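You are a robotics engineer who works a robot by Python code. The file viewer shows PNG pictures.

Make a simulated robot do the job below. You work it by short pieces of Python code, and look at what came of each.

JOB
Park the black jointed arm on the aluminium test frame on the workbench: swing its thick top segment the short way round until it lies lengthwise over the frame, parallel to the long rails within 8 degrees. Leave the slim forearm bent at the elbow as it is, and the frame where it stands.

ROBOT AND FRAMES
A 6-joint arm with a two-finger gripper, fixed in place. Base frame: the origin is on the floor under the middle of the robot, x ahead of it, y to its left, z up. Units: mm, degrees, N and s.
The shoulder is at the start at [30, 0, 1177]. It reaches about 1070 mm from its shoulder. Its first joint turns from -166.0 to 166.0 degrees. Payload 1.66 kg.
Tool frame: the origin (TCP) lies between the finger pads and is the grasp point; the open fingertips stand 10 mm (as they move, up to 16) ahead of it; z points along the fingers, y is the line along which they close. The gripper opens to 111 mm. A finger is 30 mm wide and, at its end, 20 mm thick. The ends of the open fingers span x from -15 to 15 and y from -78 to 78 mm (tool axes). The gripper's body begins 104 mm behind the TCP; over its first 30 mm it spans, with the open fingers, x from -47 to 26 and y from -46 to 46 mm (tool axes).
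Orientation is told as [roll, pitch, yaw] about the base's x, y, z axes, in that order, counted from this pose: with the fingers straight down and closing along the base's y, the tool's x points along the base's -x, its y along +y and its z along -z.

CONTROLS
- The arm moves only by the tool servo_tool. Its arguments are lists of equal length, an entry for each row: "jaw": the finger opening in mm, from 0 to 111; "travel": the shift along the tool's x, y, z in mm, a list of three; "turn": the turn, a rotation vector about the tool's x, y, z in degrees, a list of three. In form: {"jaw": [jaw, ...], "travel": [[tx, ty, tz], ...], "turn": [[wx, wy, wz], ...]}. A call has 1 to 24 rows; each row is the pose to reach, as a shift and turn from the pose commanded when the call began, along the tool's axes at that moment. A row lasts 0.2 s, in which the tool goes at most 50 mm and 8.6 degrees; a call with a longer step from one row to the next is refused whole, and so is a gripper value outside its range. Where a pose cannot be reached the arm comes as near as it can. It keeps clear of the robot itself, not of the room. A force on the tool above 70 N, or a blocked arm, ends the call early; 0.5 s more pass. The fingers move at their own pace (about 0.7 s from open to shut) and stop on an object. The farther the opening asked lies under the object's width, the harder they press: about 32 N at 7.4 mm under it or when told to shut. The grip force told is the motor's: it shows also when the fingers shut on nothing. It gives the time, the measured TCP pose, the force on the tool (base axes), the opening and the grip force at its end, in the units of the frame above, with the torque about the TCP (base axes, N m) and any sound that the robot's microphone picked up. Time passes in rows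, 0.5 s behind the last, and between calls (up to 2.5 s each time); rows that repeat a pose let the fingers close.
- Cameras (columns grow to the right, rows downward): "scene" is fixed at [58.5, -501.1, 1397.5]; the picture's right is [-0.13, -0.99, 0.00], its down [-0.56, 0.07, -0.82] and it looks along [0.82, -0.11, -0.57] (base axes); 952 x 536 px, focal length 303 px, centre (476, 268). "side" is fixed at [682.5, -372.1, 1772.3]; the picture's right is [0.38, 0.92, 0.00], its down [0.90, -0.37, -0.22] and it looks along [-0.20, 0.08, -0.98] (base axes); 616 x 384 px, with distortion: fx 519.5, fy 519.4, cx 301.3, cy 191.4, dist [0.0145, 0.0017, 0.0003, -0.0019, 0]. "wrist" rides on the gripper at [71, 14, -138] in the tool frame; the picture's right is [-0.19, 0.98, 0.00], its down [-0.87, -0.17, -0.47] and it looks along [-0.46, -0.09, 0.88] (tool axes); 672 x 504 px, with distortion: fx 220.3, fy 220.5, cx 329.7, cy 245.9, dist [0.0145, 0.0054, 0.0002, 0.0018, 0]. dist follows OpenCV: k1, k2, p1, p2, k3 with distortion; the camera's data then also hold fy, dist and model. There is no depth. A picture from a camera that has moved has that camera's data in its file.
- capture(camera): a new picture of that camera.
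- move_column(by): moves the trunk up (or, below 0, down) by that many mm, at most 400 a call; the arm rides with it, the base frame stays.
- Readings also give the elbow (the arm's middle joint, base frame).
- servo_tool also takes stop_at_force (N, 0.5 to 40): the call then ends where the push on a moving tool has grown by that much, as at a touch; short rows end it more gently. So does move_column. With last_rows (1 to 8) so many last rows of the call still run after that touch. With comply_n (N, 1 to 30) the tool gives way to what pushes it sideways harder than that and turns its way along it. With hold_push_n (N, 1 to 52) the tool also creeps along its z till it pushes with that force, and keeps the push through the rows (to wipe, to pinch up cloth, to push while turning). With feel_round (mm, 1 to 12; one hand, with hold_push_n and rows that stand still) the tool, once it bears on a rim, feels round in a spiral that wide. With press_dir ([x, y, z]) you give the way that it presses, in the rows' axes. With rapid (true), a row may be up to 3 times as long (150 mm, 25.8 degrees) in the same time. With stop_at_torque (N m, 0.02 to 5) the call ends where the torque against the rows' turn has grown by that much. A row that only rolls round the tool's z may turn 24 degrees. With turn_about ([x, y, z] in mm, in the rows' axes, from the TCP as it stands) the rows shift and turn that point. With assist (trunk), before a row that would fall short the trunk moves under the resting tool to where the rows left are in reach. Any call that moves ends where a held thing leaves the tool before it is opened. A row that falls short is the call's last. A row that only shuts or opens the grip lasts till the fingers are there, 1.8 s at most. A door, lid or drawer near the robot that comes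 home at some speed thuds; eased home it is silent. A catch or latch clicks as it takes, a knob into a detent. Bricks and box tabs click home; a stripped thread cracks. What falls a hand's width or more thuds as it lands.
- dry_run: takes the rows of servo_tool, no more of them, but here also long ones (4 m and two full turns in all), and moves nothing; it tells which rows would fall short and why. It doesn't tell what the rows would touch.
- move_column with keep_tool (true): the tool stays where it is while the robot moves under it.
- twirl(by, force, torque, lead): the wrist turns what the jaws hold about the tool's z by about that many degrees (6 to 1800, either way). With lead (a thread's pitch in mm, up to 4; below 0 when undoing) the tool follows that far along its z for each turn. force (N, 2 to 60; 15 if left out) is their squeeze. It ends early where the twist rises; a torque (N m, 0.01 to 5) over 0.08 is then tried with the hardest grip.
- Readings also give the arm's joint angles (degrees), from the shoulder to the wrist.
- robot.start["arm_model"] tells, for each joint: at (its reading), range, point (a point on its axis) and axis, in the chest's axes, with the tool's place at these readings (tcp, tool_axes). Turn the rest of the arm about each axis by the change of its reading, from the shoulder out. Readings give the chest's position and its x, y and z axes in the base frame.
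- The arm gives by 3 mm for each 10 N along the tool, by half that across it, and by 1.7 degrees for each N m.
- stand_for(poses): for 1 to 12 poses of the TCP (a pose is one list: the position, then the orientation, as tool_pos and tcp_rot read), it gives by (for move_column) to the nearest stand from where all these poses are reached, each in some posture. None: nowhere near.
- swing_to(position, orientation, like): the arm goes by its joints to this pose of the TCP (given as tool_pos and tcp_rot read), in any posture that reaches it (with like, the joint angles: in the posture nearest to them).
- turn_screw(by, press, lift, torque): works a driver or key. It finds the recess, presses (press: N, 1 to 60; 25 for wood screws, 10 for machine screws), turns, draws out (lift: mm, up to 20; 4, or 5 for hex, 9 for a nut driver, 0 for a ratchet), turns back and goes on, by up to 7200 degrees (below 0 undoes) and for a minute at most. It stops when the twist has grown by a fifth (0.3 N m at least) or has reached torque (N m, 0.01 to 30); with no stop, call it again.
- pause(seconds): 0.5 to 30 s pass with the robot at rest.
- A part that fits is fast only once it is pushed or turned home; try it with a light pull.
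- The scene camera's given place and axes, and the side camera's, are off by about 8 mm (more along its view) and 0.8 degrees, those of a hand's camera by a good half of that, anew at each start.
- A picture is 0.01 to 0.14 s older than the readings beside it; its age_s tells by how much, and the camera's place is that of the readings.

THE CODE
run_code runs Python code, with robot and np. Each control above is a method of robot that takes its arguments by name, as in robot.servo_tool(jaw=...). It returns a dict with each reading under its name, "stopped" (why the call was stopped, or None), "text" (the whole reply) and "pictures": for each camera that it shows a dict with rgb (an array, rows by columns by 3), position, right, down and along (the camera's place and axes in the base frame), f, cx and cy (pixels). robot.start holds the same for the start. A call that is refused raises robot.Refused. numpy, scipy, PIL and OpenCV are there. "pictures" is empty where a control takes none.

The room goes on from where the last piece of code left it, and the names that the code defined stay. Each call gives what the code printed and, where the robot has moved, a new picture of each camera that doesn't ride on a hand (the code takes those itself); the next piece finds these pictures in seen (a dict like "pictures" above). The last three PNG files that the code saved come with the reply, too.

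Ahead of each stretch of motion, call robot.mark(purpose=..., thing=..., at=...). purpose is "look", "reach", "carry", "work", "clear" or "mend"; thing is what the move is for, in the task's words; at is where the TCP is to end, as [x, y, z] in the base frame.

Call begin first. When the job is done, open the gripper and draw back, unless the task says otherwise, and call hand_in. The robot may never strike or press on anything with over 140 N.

Request:
begin()

```text
The code runs in /workdir/runs/start0.
time: 0.0
tool_pos: [514.9, -2.8, 1120.0]
tcp_rot: [0.0, 0.0, 0.1]
force: [-0.3, -0.3, 0.2]
ft_torque: [-0.01, -0.01, 0.01]
opening: 110.8
finger_force: 0.0
joint angles: [0.3, 13.2, 0.0, 119.6, 0.0, 90.0, -0.3]
elbow: [118.0, 0.7, 1542.2]
trunk travel left (down, up): [-175.0, 415.0]
chest position: [0.7, 0.0, 1177.3]
chest axes: [[1.0, 0.0, 0.0], [0.0, 1.0, 0.0], [0.0, 0.0, 1.0]]
at 0 s; pictures: scene, side
```

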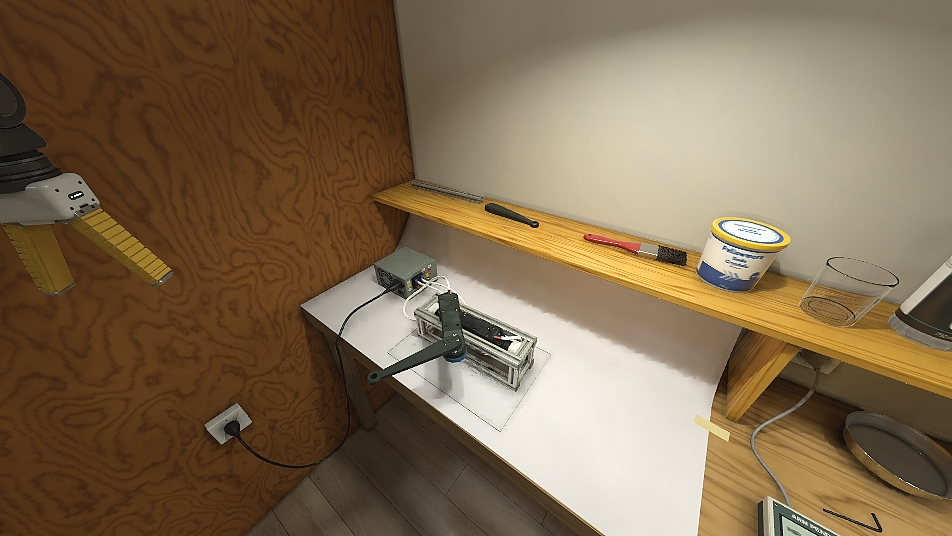

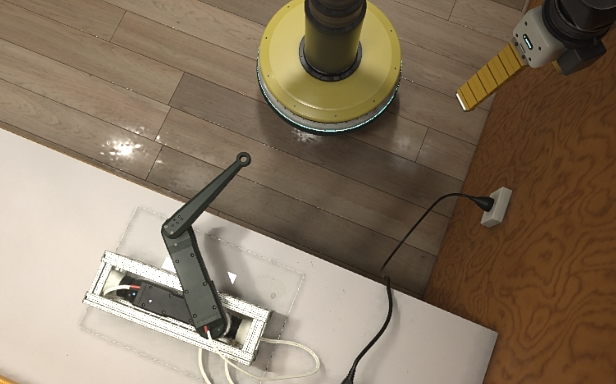

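```python
from PIL import Image
import cv2
print(robot.start.keys())
print(robot.start['arm_model'])
P=robot.start['pictures']
for k,v in P.items():
    print(k,{a:b for a,b in v.items() if a!='rgb'})
def crop(im,box,s,name):
    a=Image.fromarray(im).crop(box); a=a.resize((int(a.width*s),int(a.height*s)),Image.BICUBIC); a.save(name)
crop(P['scene']['rgb'],(350,230,570,440),5,'a.png')
crop(P['side']['rgb'],(60,130,340,384),4,'b.png')
w=robot.capture(camera='wrist')
W0=w['pictures']['wrist']
print({a:b for a,b in W0.items() if a!='rgb'})
crop(W0['rgb'],(0,0,672,504),2,'c.png')
```

```text
dict_keys(['stopped', 'text', 'time', 'tool_pos', 'tcp_rot', 'force', 'ft_torque', 'opening', 'finger_force', 'joint angles', 'elbow', 'trunk travel left (down, up)', 'chest position', 'chest axes', 'pictures', 'arm_model'])
{'at': [0.31, 13.21, 0.0, 119.62, 0.0, 90.0, -0.32], 'range': [[-164.0, 164.0], [-52.0, 84.0], [0.0, 0.0], [28.0, 167.0], [-164.0, 164.0], [-115.0, 115.0], [-172.0, 172.0]], 'point': [[30.0, 0.0, -167.5], [30.0, 0.0, 0.0], [55.7, -0.1, 109.3], [115.5, -0.5, 364.5], [416.0, -2.1, 193.7], [516.0, -2.6, 193.7], [516.0, -2.7, 128.7]], 'axis': [[0.0, 0.0, -1.0], [0.0, 0.0, 0.0], [0.0, 0.0, 0.0], [0.0, 0.0, 0.0], [1.0, -0.0055, 0.0], [0.0055, 1.0, 0.0], [0.0, 0.0, -1.0]], 'slides': [False, False, False, False, False, False, False], 'tcp': [516.0, -2.7, -56.2], 'tool_axes': [[-1.0, 0.0, 0.0], [0.0, 1.0, 0.0], [0.0, 0.0, -1.0]]}
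scene {'position': array([  58.5, -501.1, 1397.5]), 'right': array([-0.1286, -0.9917,  0.    ]), 'down': array([-0.5634,  0.0731, -0.8229]), 'along': array([ 0.8161, -0.1059, -0.5681]), 'f': 302.7, 'cx': 476.0, 'cy': 268.0, 'age_s': 0.048}
wrist {'position': array([ 444.5,   12.3, 1259.3]), 'right': array([1.908e-01, 9.816e-01, 3.000e-04]), 'down': array([ 0.8654, -0.1684,  0.472 ]), 'along': array([ 0.4634, -0.0898, -0.8816]), 'f': 220.3, 'cx': 329.7, 'cy': 245.9, 'fy': 220.5, 'dist': array([0.0145, 0.0054, 0.0002, 0.0018, 0.    ]), 'model': 'radial', 'age_s': 0.04}
side {'position': array([ 682.5, -372.1, 1772.3]), 'right': array([0.3824, 0.924 , 0.    ]), 'down': array([ 0.9023, -0.3734, -0.2153]), 'along': array([-0.199 ,  0.0823, -0.9765]), 'f': 519.5, 'cx': 301.3, 'cy': 191.4, 'fy': 519.4, 'dist': array([ 0.0145,  0.0017,  0.0003, -0.0019,  0.    ]), 'model': 'radial', 'age_s': 0.021}
{'position': array([ 444.5,   12.3, 1259.3]), 'right': array([1.908e-01, 9.816e-01, 3.000e-04]), 'down': array([ 0.8654, -0.1684,  0.472 ]), 'along': array([ 0.4634, -0.0898, -0.8816]), 'f': 220.3, 'cx': 329.7, 'cy': 245.9, 'fy': 220.5, 'dist': array([0.0145, 0.0054, 0.0002, 0.0018, 0.    ]), 'model': 'radial', 'age_s': 0.04}
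at 0 s; pictures: a.png, b.png, c.png
```

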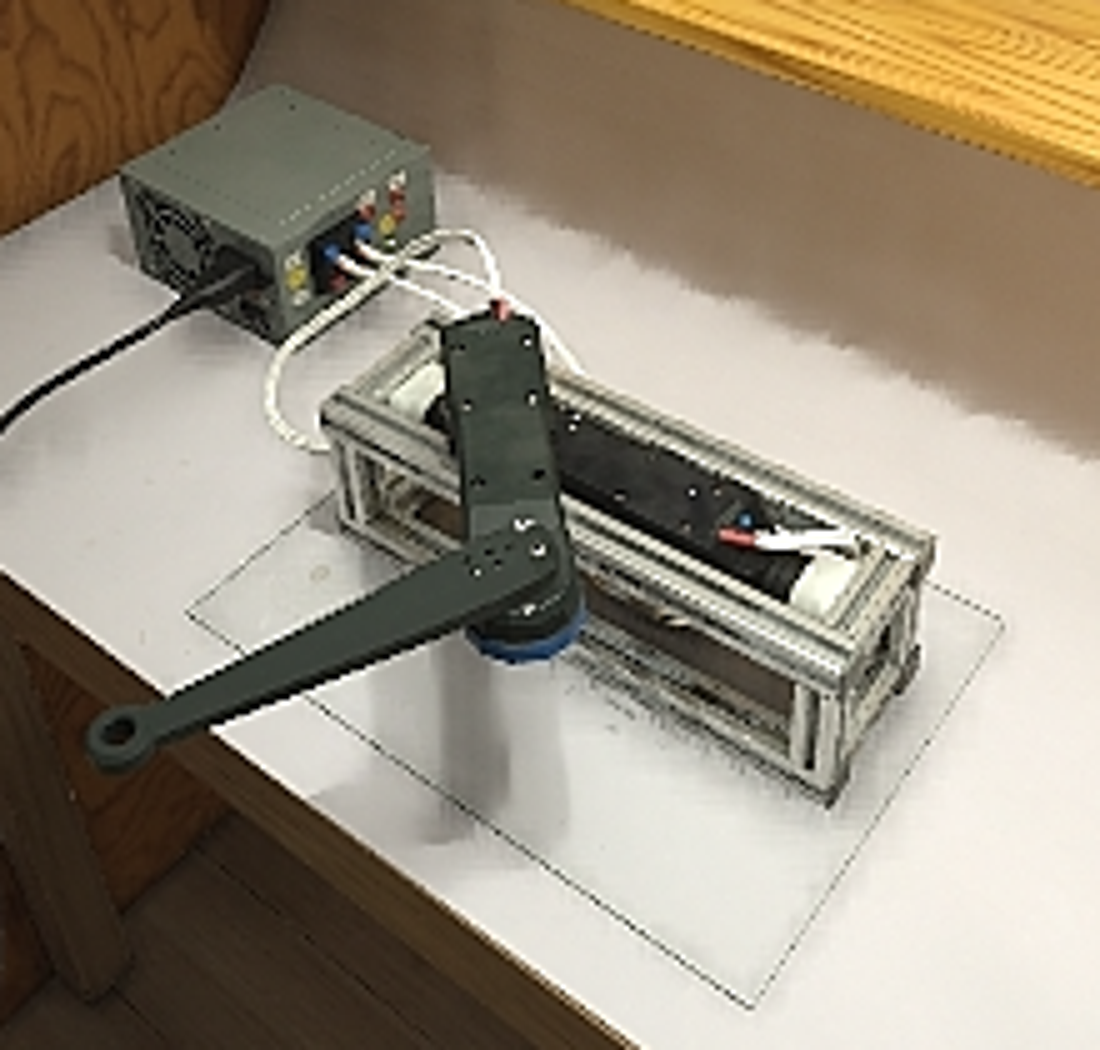

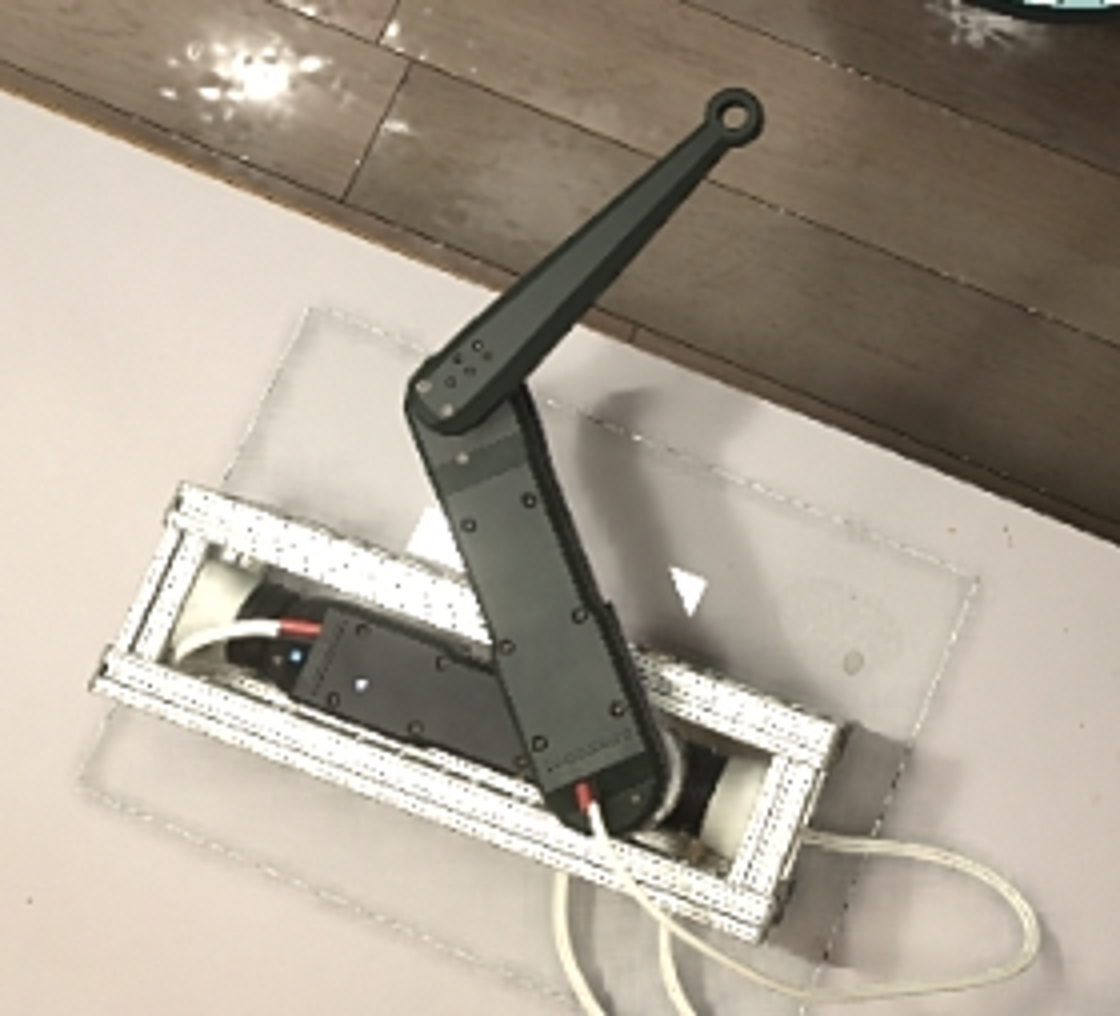

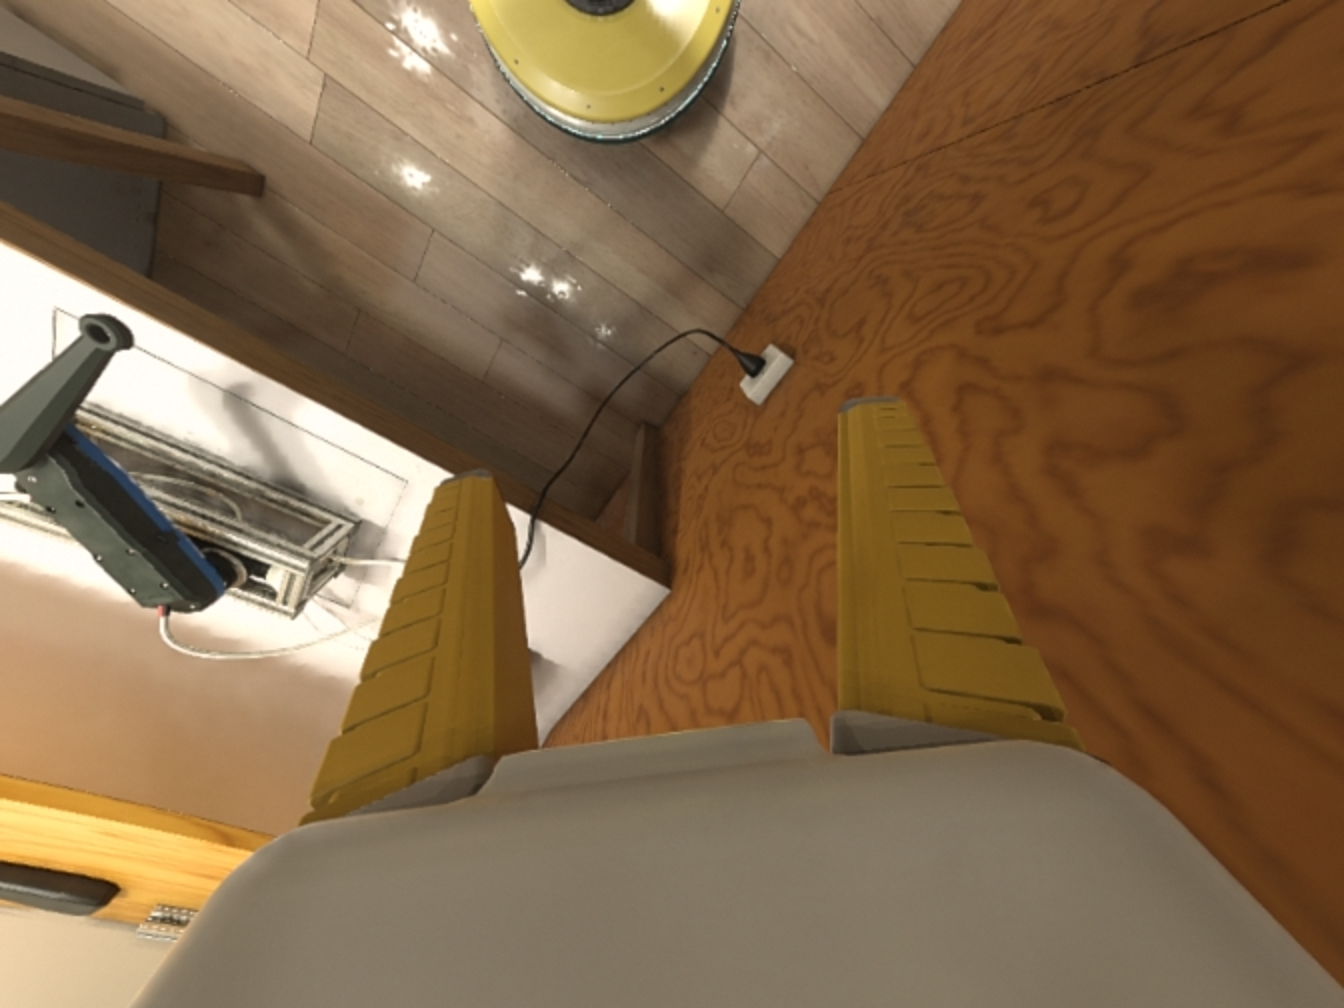

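```python
def ray(c,uv):
    u,v=uv
    fx=c['f']; fy=c.get('fy',fx)
    if 'dist' in c:
        K=np.array([[fx,0,c['cx']],[0,fy,c['cy']],[0,0,1.]])
        x,y=cv2.undistortPoints(np.array([[[u,v]]],float),K,np.array(c['dist'],float))[0,0]
    else: x,y=(u-c['cx'])/fx,(v-c['cy'])/fy
    d=x*c['right']+y*c['down']+c['along']
    return np.array(c['position'],float),d/np.linalg.norm(d)
def proj(c,p):
    q=np.array(p,float)-c['position']
    X=np.array([q@c['right'],q@c['down'],q@c['along']])
    fx=c['f']; fy=c.get('fy',fx)
    K=np.array([[fx,0,c['cx']],[0,fy,c['cy']],[0,0,1.]])
    return cv2.projectPoints(X[None],np.zeros(3),np.zeros(3),K,np.array(c.get('dist',np.zeros(5)),float))[0][0,0]
def tri(obs):
    A=np.zeros((3,3));b=np.zeros(3)
    for c,uv in obs:
        o,d=ray(c,uv); M=np.eye(3)-np.outer(d,d); A+=M;b+=M@o
    p=np.linalg.solve(A,b)
    return p,[np.round(proj(c,p)-uv,1) for c,uv in obs]
def onz(c,uv,z):
    o,d=ray(c,uv); return o+d*(z-o[2])/d[2]
S0=P['scene'];D0=P['side']
sc=lambda x,y:np.array([350+x/5-.5,230+y/5-.5])
sd=lambda x,y:np.array([60+x/4-.5,130+y/4-.5])
wr=lambda x,y:np.array([x/2-.5,y/2-.5])
pts={'ring':[(S0,sc(117,733)),(D0,sd(733,115)),(W0,wr(99,331))],
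'screwE1':[(S0,sc(538,550)),(D0,sd(424,386))],
'screwE2':[(S0,sc(523,524)),(D0,sd(446,411))],
'red':[(S0,sc(500,311)),(D0,sd(584,797)),(W0,wr(163,609))],
's1':[(S0,sc(539,474)),(D0,sd(469,525))],
's2':[(S0,sc(478,482)),(D0,sd(529,500))],
's3':[(S0,sc(533,400)),(D0,sd(506,647))],
's4':[(S0,sc(467,405)),(D0,sd(580,615))],
's5':[(S0,sc(527,342)),(D0,sd(540,743))],
's6':[(S0,sc(460,347)),(D0,sd(617,709))],
'fr_nearR':[(S0,sc(845,660)),(D0,sd(183,484))],
'fr_farR':[(S0,sc(935,537)),(D0,sd(95,688))],
'fr_nearL':[(S0,sc(323,400)),(D0,sd(843,724)),(W0,wr(350,522))],
'fr_farL':[(S0,sc(432,318)),(D0,sd(765,940)),(W0,wr(293,615))],
'plateNR':[(S0,sc(750,1007)),(D0,sd(309,308)),(W0,wr(56,309))],
'plateNL':[(S0,sc(187,612)),(D0,sd(979,577)),(W0,wr(407,481))],
'plateFR':[(S0,sc(1004,623)),(D0,sd(80,790))],
'blue':[(S0,sc(746,521)),(D0,sd(296,656))],
}
for k,o in pts.items():
    p,e=tri(o); print(k,np.round(p,1),e)
crop(W0['rgb'],(0,140,220,350),5,'c.png')
crop(S0['rgb'],(410,275,500,380),10,'a.png')
crop(D0['rgb'],(145,205,255,355),7,'b.png')
```

```text
ring [ 418.5 -367.2  934. ] [array([ 3.3, -3.1]), array([ 1. , -2.4]), array([ 3. , -1.8])]
screwE1 [ 480.  -522.3  933.9] [array([ 2.4, -0.8]), array([ 2.8, -1.5])]
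screwE2 [ 493.4 -517.2  935.3] [array([ 2.4, -0.7]), array([ 2.8, -1.5])]
red [ 653.2 -519.   923.3] [array([ 3. , -2.2]), array([ 2.7, -3.7]), array([ 2.8, -0.9])]
s1 [ 537.5 -526.8  918.8] [array([ 2.3, -0.7]), array([ 2.9, -1.5])]
s2 [ 536.9 -500.5  918. ] [array([ 2.5, -0.8]), array([ 3.1, -1.8])]
s3 [ 588.9 -528.9  916. ] [array([ 2.6, -0.8]), array([ 3.5, -1.9])]
s4 [ 588.3 -497.5  916.7] [array([ 2.3, -0.7]), array([ 3.1, -1.8])]
s5 [ 629.7 -528.9  917.1] [array([ 2.4, -0.7]), array([ 3.5, -1.9])]
s6 [ 629.  -496.1  917.9] [array([ 2.4, -0.7]), array([ 3.3, -1.9])]
fr_nearR [ 464.3 -648.3  863.6] [array([ 1.2, -0.4]), array([ 1.5, -0.6])]
fr_farR [ 532.2 -710.   858.3] [array([ 1.4, -0.5]), array([ 2.1, -0.8])]
fr_nearL [ 666.  -414.9  827. ] [array([0.8, 8.3]), array([ 5.2, -3.8]), array([-4.8, 10.8])]
fr_farL [ 732.3 -482.2  859.7] [array([ 2.7, -2.3]), array([ 1.1, -4.4]), array([ 3.1, -0.6])]
plateNR [ 379.6 -596.2  761.2] [array([ 1.8, -2.5]), array([ 1. , -0.9]), array([ 1.1, -1.6])]
plateNL [ 624.9 -341.6  761.6] [array([ 2.4, -2.9]), array([ 0.2, -2.2]), array([ 2. , -1.7])]
plateFR [ 557.9 -767.6  757.2] [array([ 1.4, -0.5]), array([ 2.2, -0.8])]
blue [ 552.3 -624.6  860.2] [array([ 2.1, -0.7]), array([ 2.9, -1.3])]
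at 0 s; pictures: c.png, a.png, b.png
```

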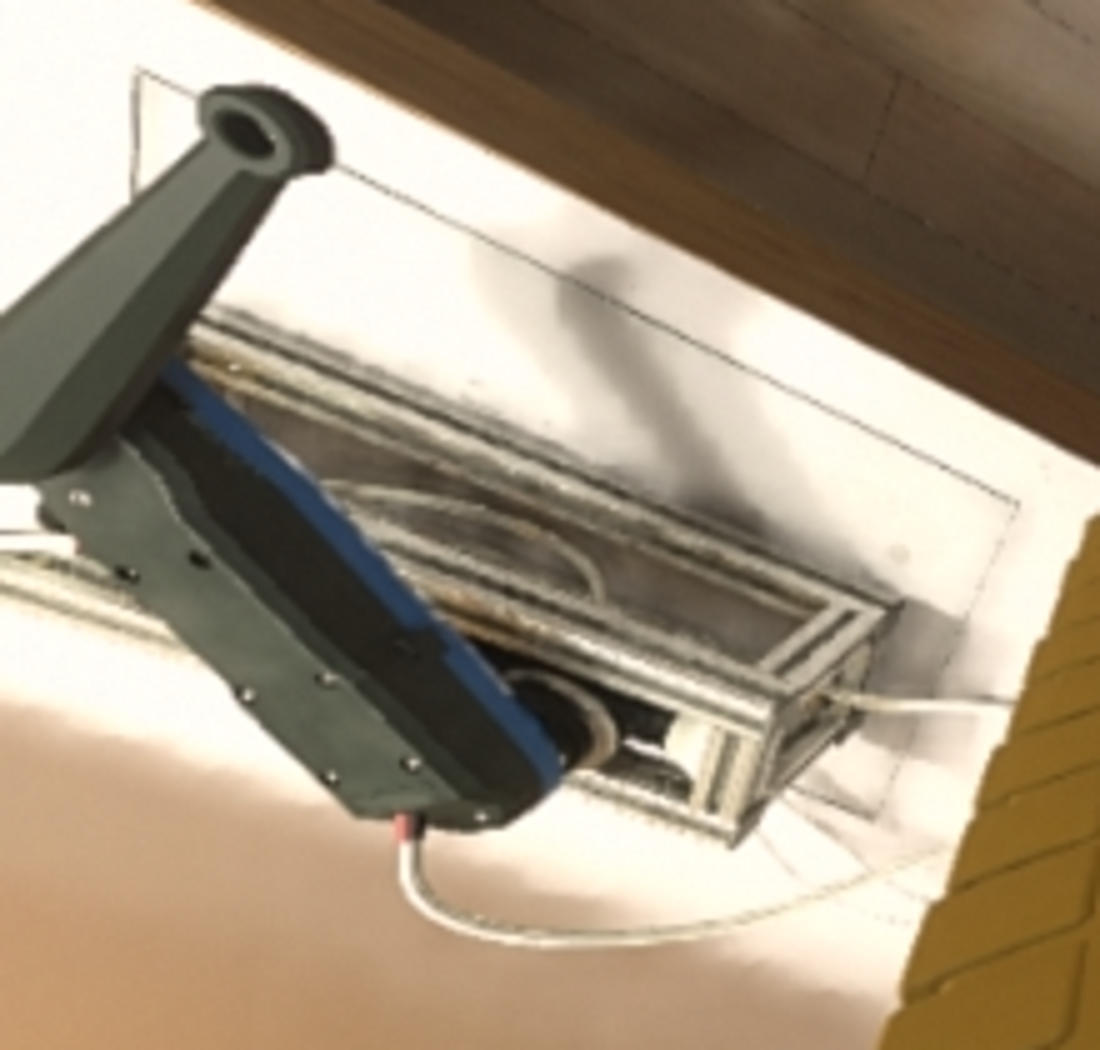

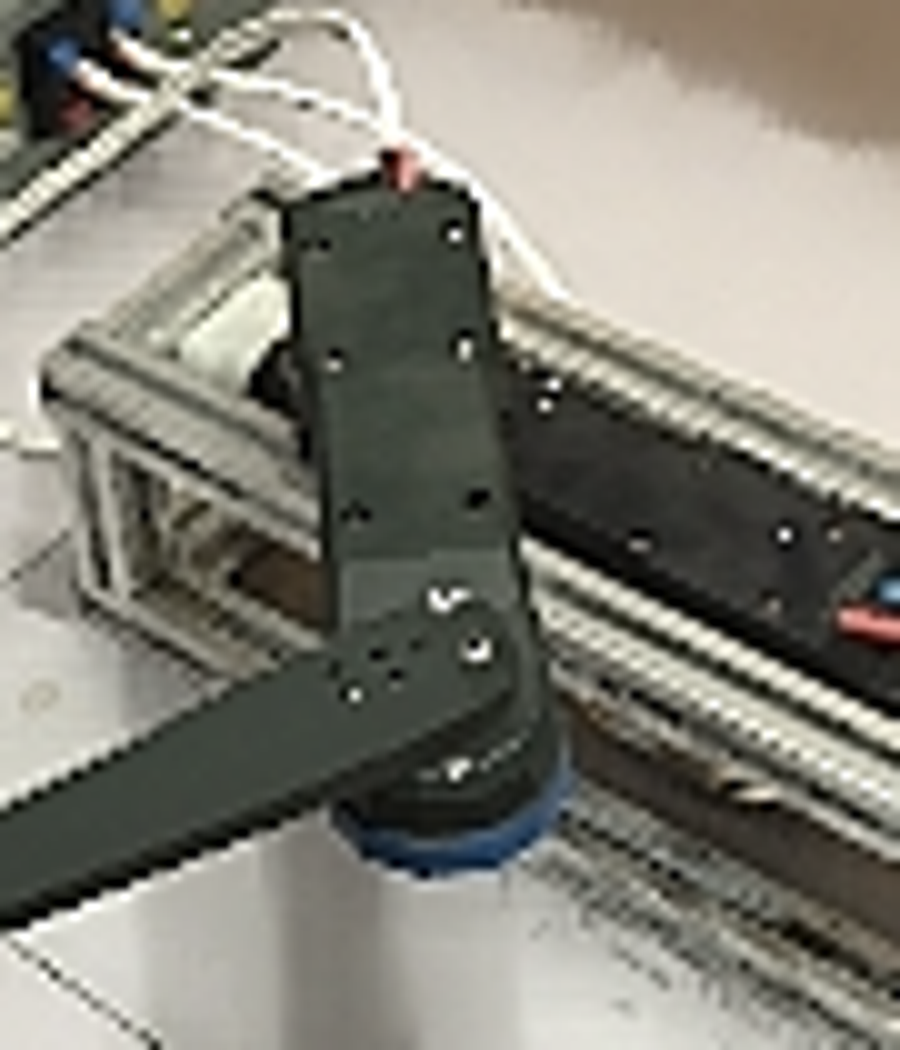

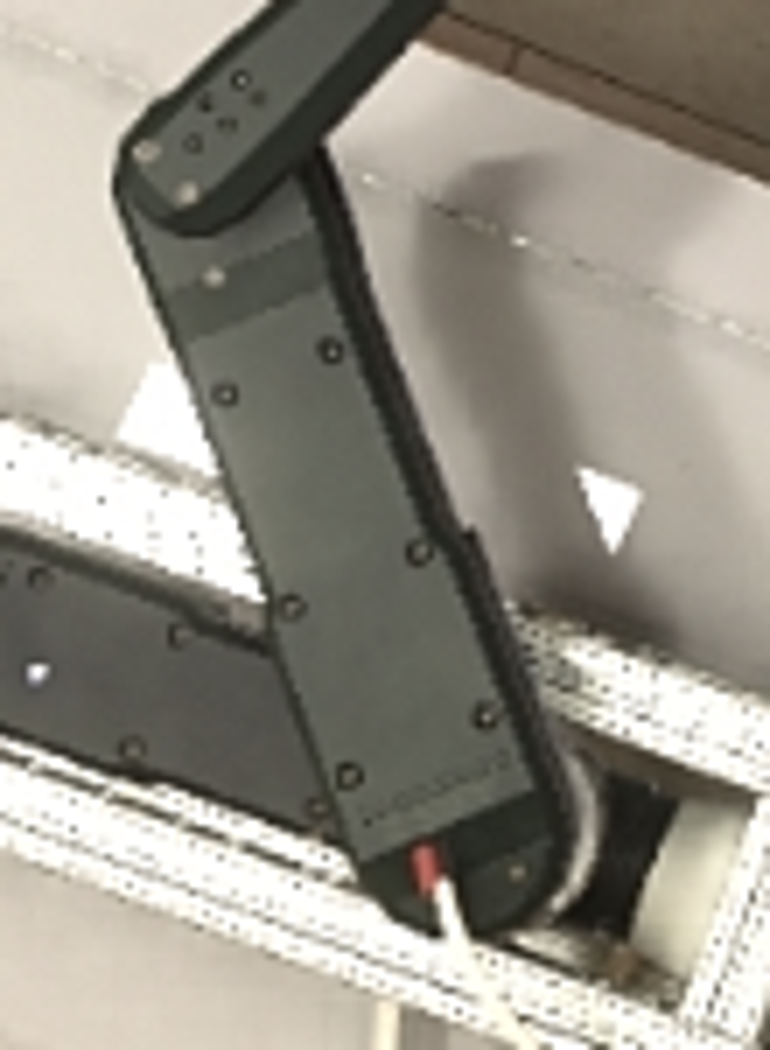

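```python
from scipy.optimize import least_squares
from scipy.spatial.transform import Rotation as R
crop(S0['rgb'],(0,160,200,320),5,'a.png')
crop(D0['rgb'],(430,0,616,130),6,'b.png')
crop(W0['rgb'],(0,360,160,504),6,'c.png')
for z in (1000,1020,1040):
    print(z,[np.round(onz(S0,uv,z)) for uv in [(372,195),(560,251),(750,319)]],[np.round(onz(W0,uv,z)) for uv in [(2,395),(125,425)]])
print([np.round(onz(S0,uv,758)) for uv in [(302,306),(600,533)]],[np.round(onz(D0,uv,758)) for uv in [(0,128),(497,333)]])
print(tri([(S0,(302,306)),(D0,(497,333)),(W0,(334.5,294.5))]))
print(tri([(S0,(536,224)),(W0,(1,432))]), tri([(S0,(486,206)),(W0,(58,445))]))
```

```text
1000 [array([1130., -268., 1000.]), array([ 677., -794., 1000.]), array([  399., -1059.,  1000.])] [array([ 777., -692., 1000.]), array([ 940., -553., 1000.])]
1020 [array([1076., -279., 1020.]), array([ 646., -780., 1020.]), array([  382., -1031.,  1020.])] [array([ 752., -637., 1020.]), array([ 902., -510., 1020.])]
1040 [array([1022., -291., 1040.]), array([ 615., -765., 1040.]), array([  364., -1003.,  1040.])] [array([ 726., -583., 1040.]), array([ 863., -466., 1040.])]
[array([839., -50., 758.]), array([ 193., -724.,  758.])] [array([ 119., -803.,  758.]), array([869., -50., 758.])]
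(array([865.75764828, -48.1287357 , 750.14357389]), [array([ 2.9, -3.7]), array([-1.4, -2.3]), array([ 2.3, -2.9])])
(array([ 883.21616917, -795.39491878,  989.10558475]), [array([ 0.1, -4.5]), array([ 6.2, -8.8])]) (array([ 905.96100403, -641.48205829, 1033.77592746]), [array([ 0. , -0.5]), array([ 0.6, -0.9])])
at 0 s; pictures: a.png, b.png, c.png
```

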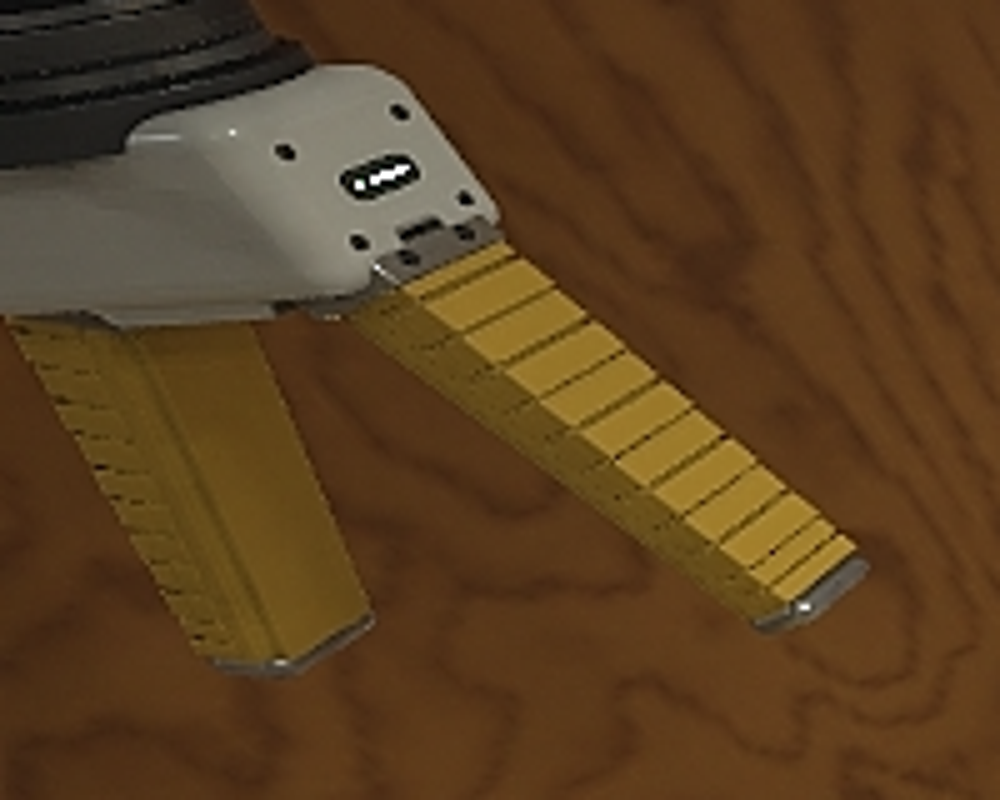

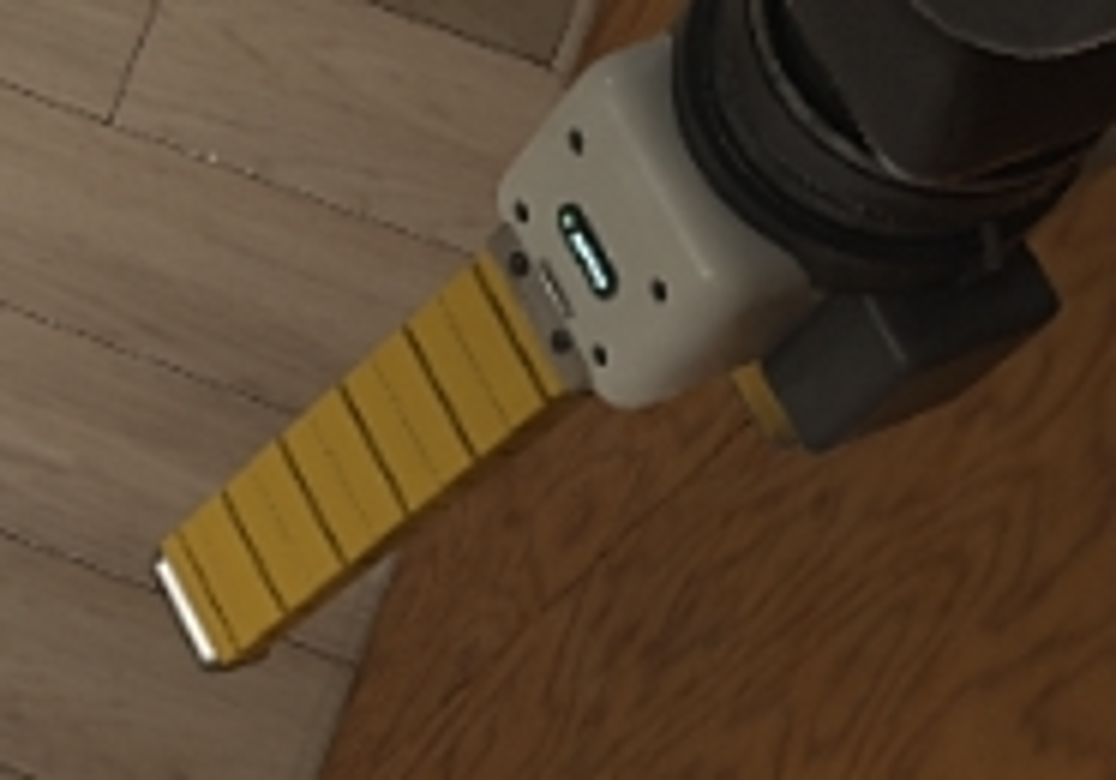

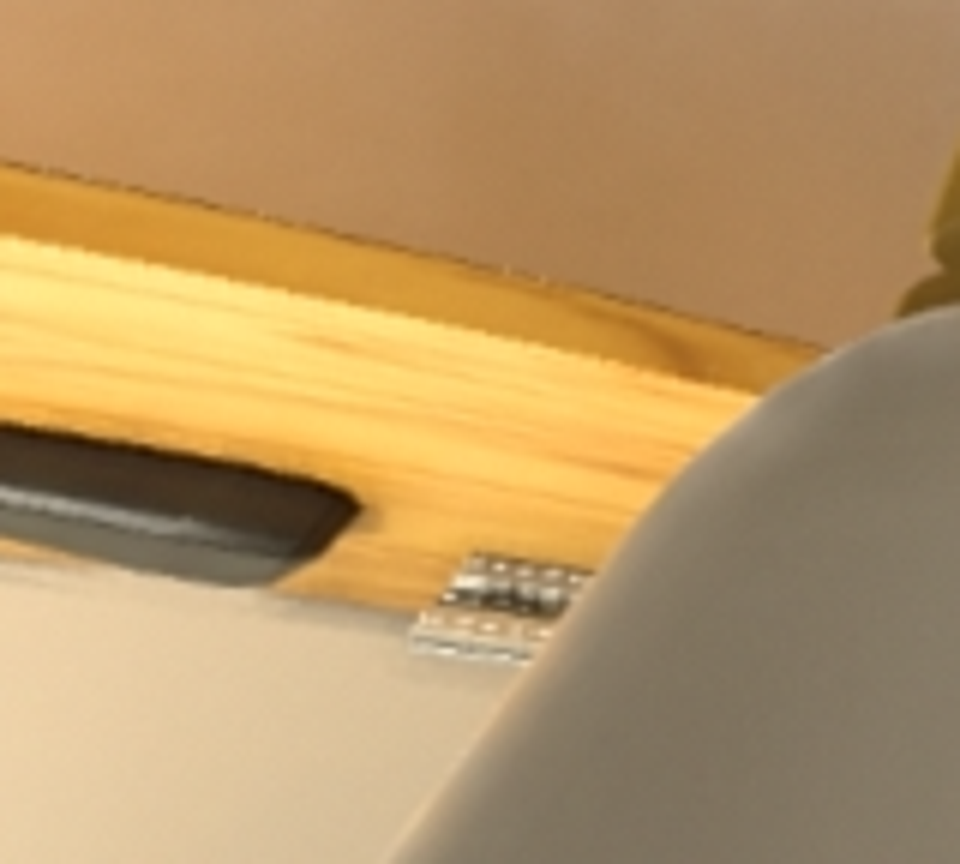

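```python
sa=lambda x,y:np.array([x/5-.5,160+y/5-.5]); sb=lambda x,y:np.array([430+x/6-.5,y/6-.5])
cams={'S0':S0,'D0':D0,'W0':W0}
name=lambda c:[k for k,v in cams.items() if v is c][0]
OB={k:[(name(c),np.array(uv,float)) for c,uv in o] for k,o in pts.items()}
w5=lambda x,y:np.array([x/5-.5,140+y/5-.5])
OB['fr_nearL']=[('S0',sc(323,400)),('D0',sd(843,724))]
OB['fr_farL']=[('S0',sc(432,318)),('D0',sd(765,940))]
OB['s1'].append(('W0',w5(127,573)));OB['s2'].append(('W0',w5(198,559)));OB['s3'].append(('W0',w5(245,693)));OB['s4'].append(('W0',w5(324,679)));OB['s5'].append(('W0',w5(330,776)));OB['s6'].append(('W0',w5(410,764)))
OB['g1']=[('S0',sa(285,152)),('D0',sb(575,141))]
OB['g2']=[('S0',sa(399,111)),('D0',sb(659,290))]
OB['g3']=[('S0',sa(359,242)),('D0',sb(522,212))]
OB['g4']=[('S0',sa(465,198)),('D0',sb(600,356))]
OB['corner']=[('S0',np.array((302,306.))),('D0',np.array((497,333.))),('W0',np.array((334.5,294.)))]
def adj(c,x):
    d=dict(c); Rm=R.from_rotvec(np.radians(x[3:6])).as_matrix()
    d['position']=c['position']+x[:3]
    for k in('right','down','along'): d[k]=Rm@c[k]
    return d
def adjw(c,x):
    # offsets in the camera's own axes
    B=np.array([c['right'],c['down'],c['along']]).T
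    return adj(c,np.r_[B@x[:3],B@x[3:]])
def BA(OB,cams,extra=None):
    keys=list(OB); X0=np.array([tri([(cams[n],uv) for n,uv in OB[k]])[0] for k in keys])
    def mk(x): return {n:adjw(c,x[{'S':0,'D':6,'W':12}[n[0]]:][:6]) for n,c in cams.items()}
    def f(x):
        C=mk(x); X=dict(zip(keys,x[18:].reshape(-1,3))); r=[]
        for k in keys:
            for n,uv in OB[k]: r+=list((proj(C[n],X[k])-uv)/0.5)
        r+=list(x[:18]/np.array([5,5,8,.5,.5,.5]*2+[3,3,4,.3,.3,.3]))
        if extra: r+=extra(X,C)
        return np.array(r)
    s=least_squares(f,np.r_[np.zeros(18),X0.ravel()],loss='soft_l1',f_scale=2)
    return mk(s.x),dict(zip(keys,s.x[18:].reshape(-1,3))),s
def ex(X,C):
    return [((X['g1'][0]+X['g2'][0]+X['g3'][0]+X['g4'][0])/4-514.9)/1.5]
C,X,s=BA(OB,cams,ex)
print(np.round(s.x[:18],2),s.cost)
for k in X: print(k,np.round(X[k],1),[np.round(proj(C[n],X[k])-uv,1) for n,uv in OB[k]])
print(robot.stand_for(poses=[[560,-513,1000,0,0,0],[560,-513,900,0,0,0],[588,-575,900,0,0,49],[588,-575,1050,0,0,49]]))
```

```text
[ 7.11 -0.34  5.38  0.38  0.25  0.81  1.36 -4.63  5.56 -0.19 -0.21  0.02
  1.32  1.19 -0.3   0.32 -0.05 -0.1 ] 16.204325185486372
ring [ 420.1 -370.8  936.4] [array([-0. ,  0.2]), array([-0.1, -0.3]), array([0. , 0.4])]
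screwE1 [ 479.8 -525.8  940.6] [array([-0.,  0.]), array([-0.,  0.])]
screwE2 [ 493.1 -520.8  942.1] [array([-0.1,  0. ]), array([-0.1,  0. ])]
red [ 653.9 -523.8  923.8] [array([0.8, 0. ]), array([ 0.5, -0.1]), array([-0.1,  0.1])]
s1 [ 536.7 -530.6  925.4] [array([-0.1,  0.1]), array([0.1, 0.1]), array([-0.1, -0. ])]
s2 [ 536.3 -504.7  925.5] [array([ 0.2, -0.1]), array([ 0.1, -0.1]), array([0., 0.])]
s3 [ 587.4 -533.1  924.6] [array([ 0.3, -0.5]), array([ 0. , -0.2]), array([ 0.1, -0.2])]
s4 [ 587.1 -501.9  925.2] [array([-0.1, -0.2]), array([-0.1, -0. ]), array([ 0.1, -0.1])]
s5 [ 627.5 -533.4  924.6] [array([ 0.2, -0. ]), array([-0. , -0.2]), array([0.1, 0.1])]
s6 [ 627.4 -500.7  925.2] [array([-0. ,  0.1]), array([0.1, 0.1]), array([-0.1, -0. ])]
fr_nearR [ 463.6 -649.6  870.4] [array([-0.9,  0.2]), array([-0.6,  0.2])]
fr_farR [ 530.4 -711.6  864.2] [array([-0.3,  0.1]), array([-0.2,  0.1])]
fr_nearL [ 666.2 -424.9  866.8] [array([-1.1,  0.2]), array([-0.5,  0.3])]
fr_farL [ 734.8 -486.4  859.7] [array([ 0.4, -0.1]), array([ 0.2, -0.1])]
plateNR [ 380.5 -597.6  764.3] [array([ 0.3, -0.1]), array([0.5, 0.3]), array([-0.1, -0.3])]
plateNL [ 626.1 -345.2  764.7] [array([-0.1,  0. ]), array([-0.,  0.]), array([0., 0.])]
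plateFR [ 556.1 -768.9  764.4] [array([ 0.3, -0.1]), array([ 0.2, -0. ])]
blue [ 550.9 -627.5  867.3] [array([ 0.3, -0.1]), array([ 0.2, -0.1])]
g1 [ 499.2  -40.7 1267.5] [array([-0., -0.]), array([-0.,  0.])]
g2 [ 530.2  -40.5 1267.8] [array([0.1, 0. ]), array([ 0. , -0.1])]
g3 [ 499.6  -40.5 1243.5] [array([-0., -0.]), array([-0.,  0.])]
g4 [ 530.4  -40.4 1243.4] [array([0.1, 0. ]), array([ 0.1, -0.1])]
corner [865.4 -53.4 755.8] [array([-0.5, -0.2]), array([-0.4,  0.2]), array([ 0.2, -0.1])]
{'stopped': None, 'text': 'by: None', 'by': None, 'pictures': {}}
at 0 s; pictures: scene, side
```

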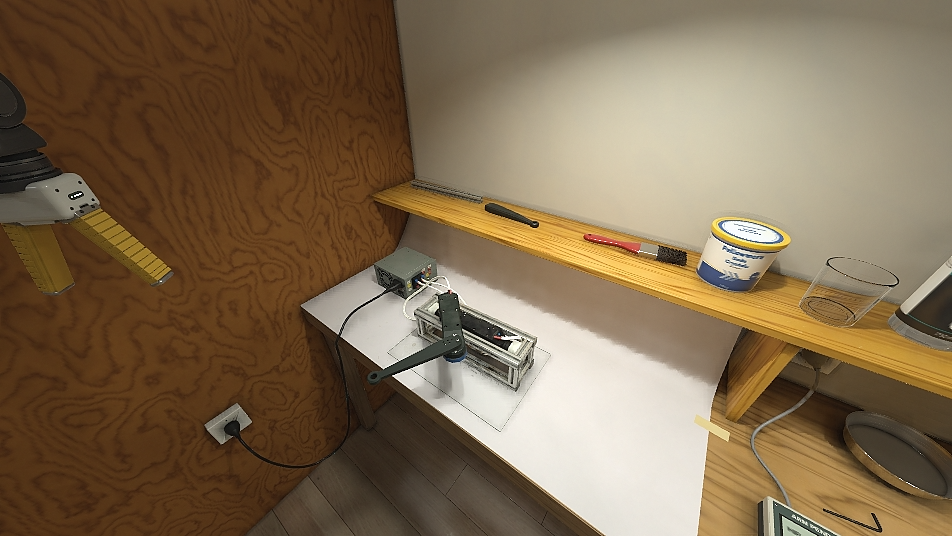

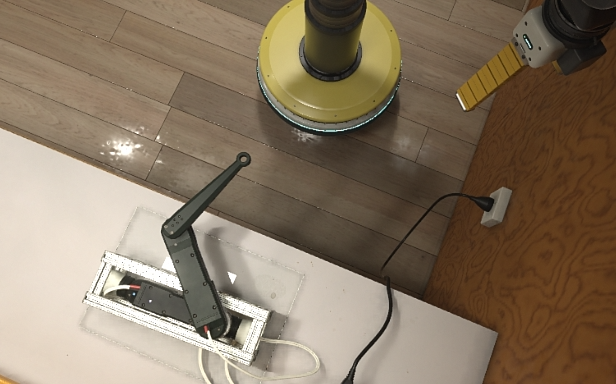

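```python
R0=np.diag([-1.,1,-1])
def Rof(rpy): return R.from_euler('xyz',rpy,degrees=True).as_matrix()@R0
def rows(p0,Rc,poses):
    tr=[(Rc.T@(np.array(p)-p0)).tolist() for p,_ in poses]
    tu=[np.degrees(R.from_matrix(Rc.T@Rm).as_rotvec()).tolist() for _,Rm in poses]
    return tr,tu
pc=np.array(robot.start['tool_pos'],float); Rc=Rof(robot.start['tcp_rot'])
piv=np.array([645,-517.])
def arc(a,r,z,lean):
    t=np.radians(a); return np.array([piv[0]-r*np.cos(t),piv[1]-r*np.sin(t),z]),Rof([-lean,0,a])
for lean in (2,3,4,6):
    ps=[arc(0,85,985,lean),arc(0,85,905,lean)]+[arc(a,85,905,lean) for a in (10,20,30,40,48,51)]+[arc(48,85,z,lean) for z in (950,1000)]
    tr,tu=rows(pc,Rc,ps)
    print(lean,robot.dry_run(jaw=[90]*len(ps),travel=tr,turn=tu)['text'])
# segment outline
sb7=lambda x,y:np.array([145+x/7-.5,205+y/7-.5])
for uv in [(195,338),(330,282),(360,865),(535,790),(470,935),(555,860),(400,925)]:
    print(uv,np.round(onz(C['D0'],sb7(*uv),925),1),np.round(onz(C['D0'],sb7(*uv),912),1))
# near side wall in the wrist view: intersect with the plane y=-494
for uv in [(230,520),(285,470),(310,470),(330,590),(380,570),(400,565),(440,635)]:
    o,d=ray(C['W0'],w5(*uv)); print(uv,np.round(o+d*(-494-o[1])/d[1],1))
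```

```text
2 every row is in reach
3 every row is in reach
4 every row is in reach
6 every row is in reach
(195, 338) [ 521.6 -533.   925. ] [ 519.2 -535.5  912. ]
(330, 282) [ 521.3 -499.8  925. ] [ 518.9 -501.9  912. ]
(360, 865) [ 647.  -537.9  925. ] [ 646.5 -540.5  912. ]
(535, 790) [ 646.7 -496.1  925. ] [ 646.3 -498.1  912. ]
(470, 935) [ 670.6 -520.4  925. ] [ 670.5 -522.8  912. ]
(555, 860) [ 662.7 -497.3  925. ] [ 662.5 -499.3  912. ]
(400, 925) [ 662.6 -534.1  925. ] [ 662.4 -536.6  912. ]
(230, 520) [ 526.9 -494.   918.5]
(285, 470) [ 518.3 -494.   896.3]
(310, 470) [ 521.1 -494.   890.4]
(330, 590) [ 559.7 -494.   911. ]
(380, 570) [ 560.7 -494.   894.9]
(400, 565) [ 562.1 -494.   888.7]
(440, 635) [ 590.7 -494.   894.1]
at 0 s; pictures: scene, side
```

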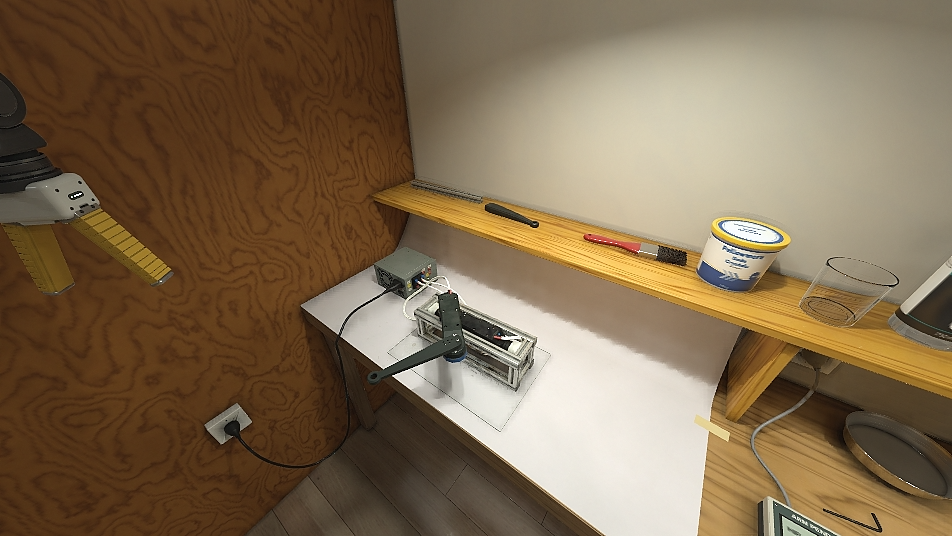

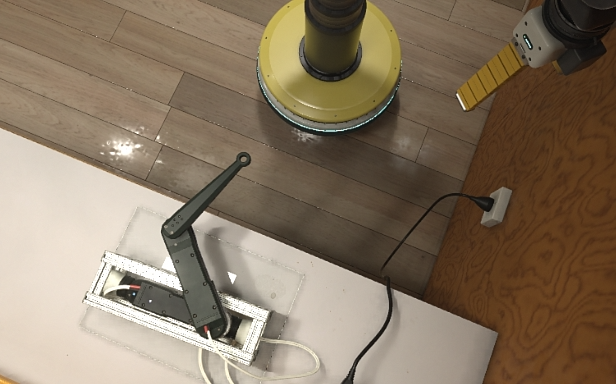

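```python
from scipy.spatial.transform import Slerp
LEAN=4; RAD=90; ZG=908
pg,Rg=arc(0,RAD,ZG,LEAN)
ppre=pg-70*Rg[:,2]
def bez(ctrl,n):
    ctrl=np.array(ctrl,float); t=np.linspace(0,1,400)[:,None]
    B=(1-t)**3*ctrl[0]+3*(1-t)**2*t*ctrl[1]+3*(1-t)*t*t*ctrl[2]+t**3*ctrl[3]
    L=np.r_[0,np.cumsum(np.linalg.norm(np.diff(B,axis=0),axis=1))]
    u=np.arange(1,n+1)/n; s=0.75*(0.5-0.5*np.cos(np.pi*u))+0.25*u
    return [np.array([np.interp(q*L[-1],L,B[:,i]) for i in range(3)]) for q in s],s
B,s_=bez([pc,pc+[25,-200,-10],ppre-110*Rg[:,2]+[0,20,0],ppre],18)
sl=Slerp([0,1],R.from_matrix([Rc,Rg]))
ps=[(b,sl(min(q,1)).as_matrix()) for b,q in zip(B,s_)]
print(np.round(B),np.linalg.norm(np.diff([pc]+B,axis=0),axis=1).max())
tr,tu=rows(pc,Rc,ps)
robot.mark(purpose='reach',thing='thick top segment of the black arm',at=pg.tolist())
r=robot.servo_tool(jaw=[float(111-26*min(1,q*1.3)) for q in s_],travel=tr,turn=tu)
print(r['text']); pc,Rc=ps[-1]
W1=robot.capture(camera='wrist')['pictures']['wrist']
crop(W1['rgb'],(0,0,672,504),2,'c.png')
crop(W1['rgb'],(220,100,460,380),4,'b.png')
```

```text
[[ 516.  -14. 1119.]
 [ 518.  -30. 1119.]
 [ 521.  -53. 1117.]
 [ 524.  -81. 1116.]
 [ 527. -114. 1113.]
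 [ 531. -151. 1110.]
 [ 534. -191. 1106.]
 [ 538. -233. 1101.]
 [ 541. -276. 1095.]
 [ 544. -319. 1087.]
 [ 547. -360. 1077.]
 [ 549. -399. 1066.]
 [ 551. -433. 1053.]
 [ 553. -463. 1037.]
 [ 554. -485. 1020.]
 [ 555. -500. 1003.]
 [ 555. -509.  988.]
 [ 555. -512.  978.]] 43.59597498276389
time: 4.0
tool_pos: [554.7, -513.0, 978.1]
tcp_rot: [-3.7, 0.2, -0.3]
force: [0.6, -0.6, 0.0]
ft_torque: [0.01, 0.01, -0.01]
opening: 85.5
finger_force: 0.7
joint angles: [43.4, 56.8, 0.0, 116.5, -2.7, 87.5, -43.1]
elbow: [255.5, -216.7, 1382.4]
joints allow a turn about the tool's z of: [210.0, -130.0]
trunk travel left (down, up): [-175.0, 415.0]
chest position: [0.8, -0.1, 1177.3]
chest axes: [[1.0, 0.0, -0.0001], [0.0, 1.0, 0.0001], [0.0001, -0.0001, 1.0]]
at 4 s; pictures: scene, side, c.png, b.png
```

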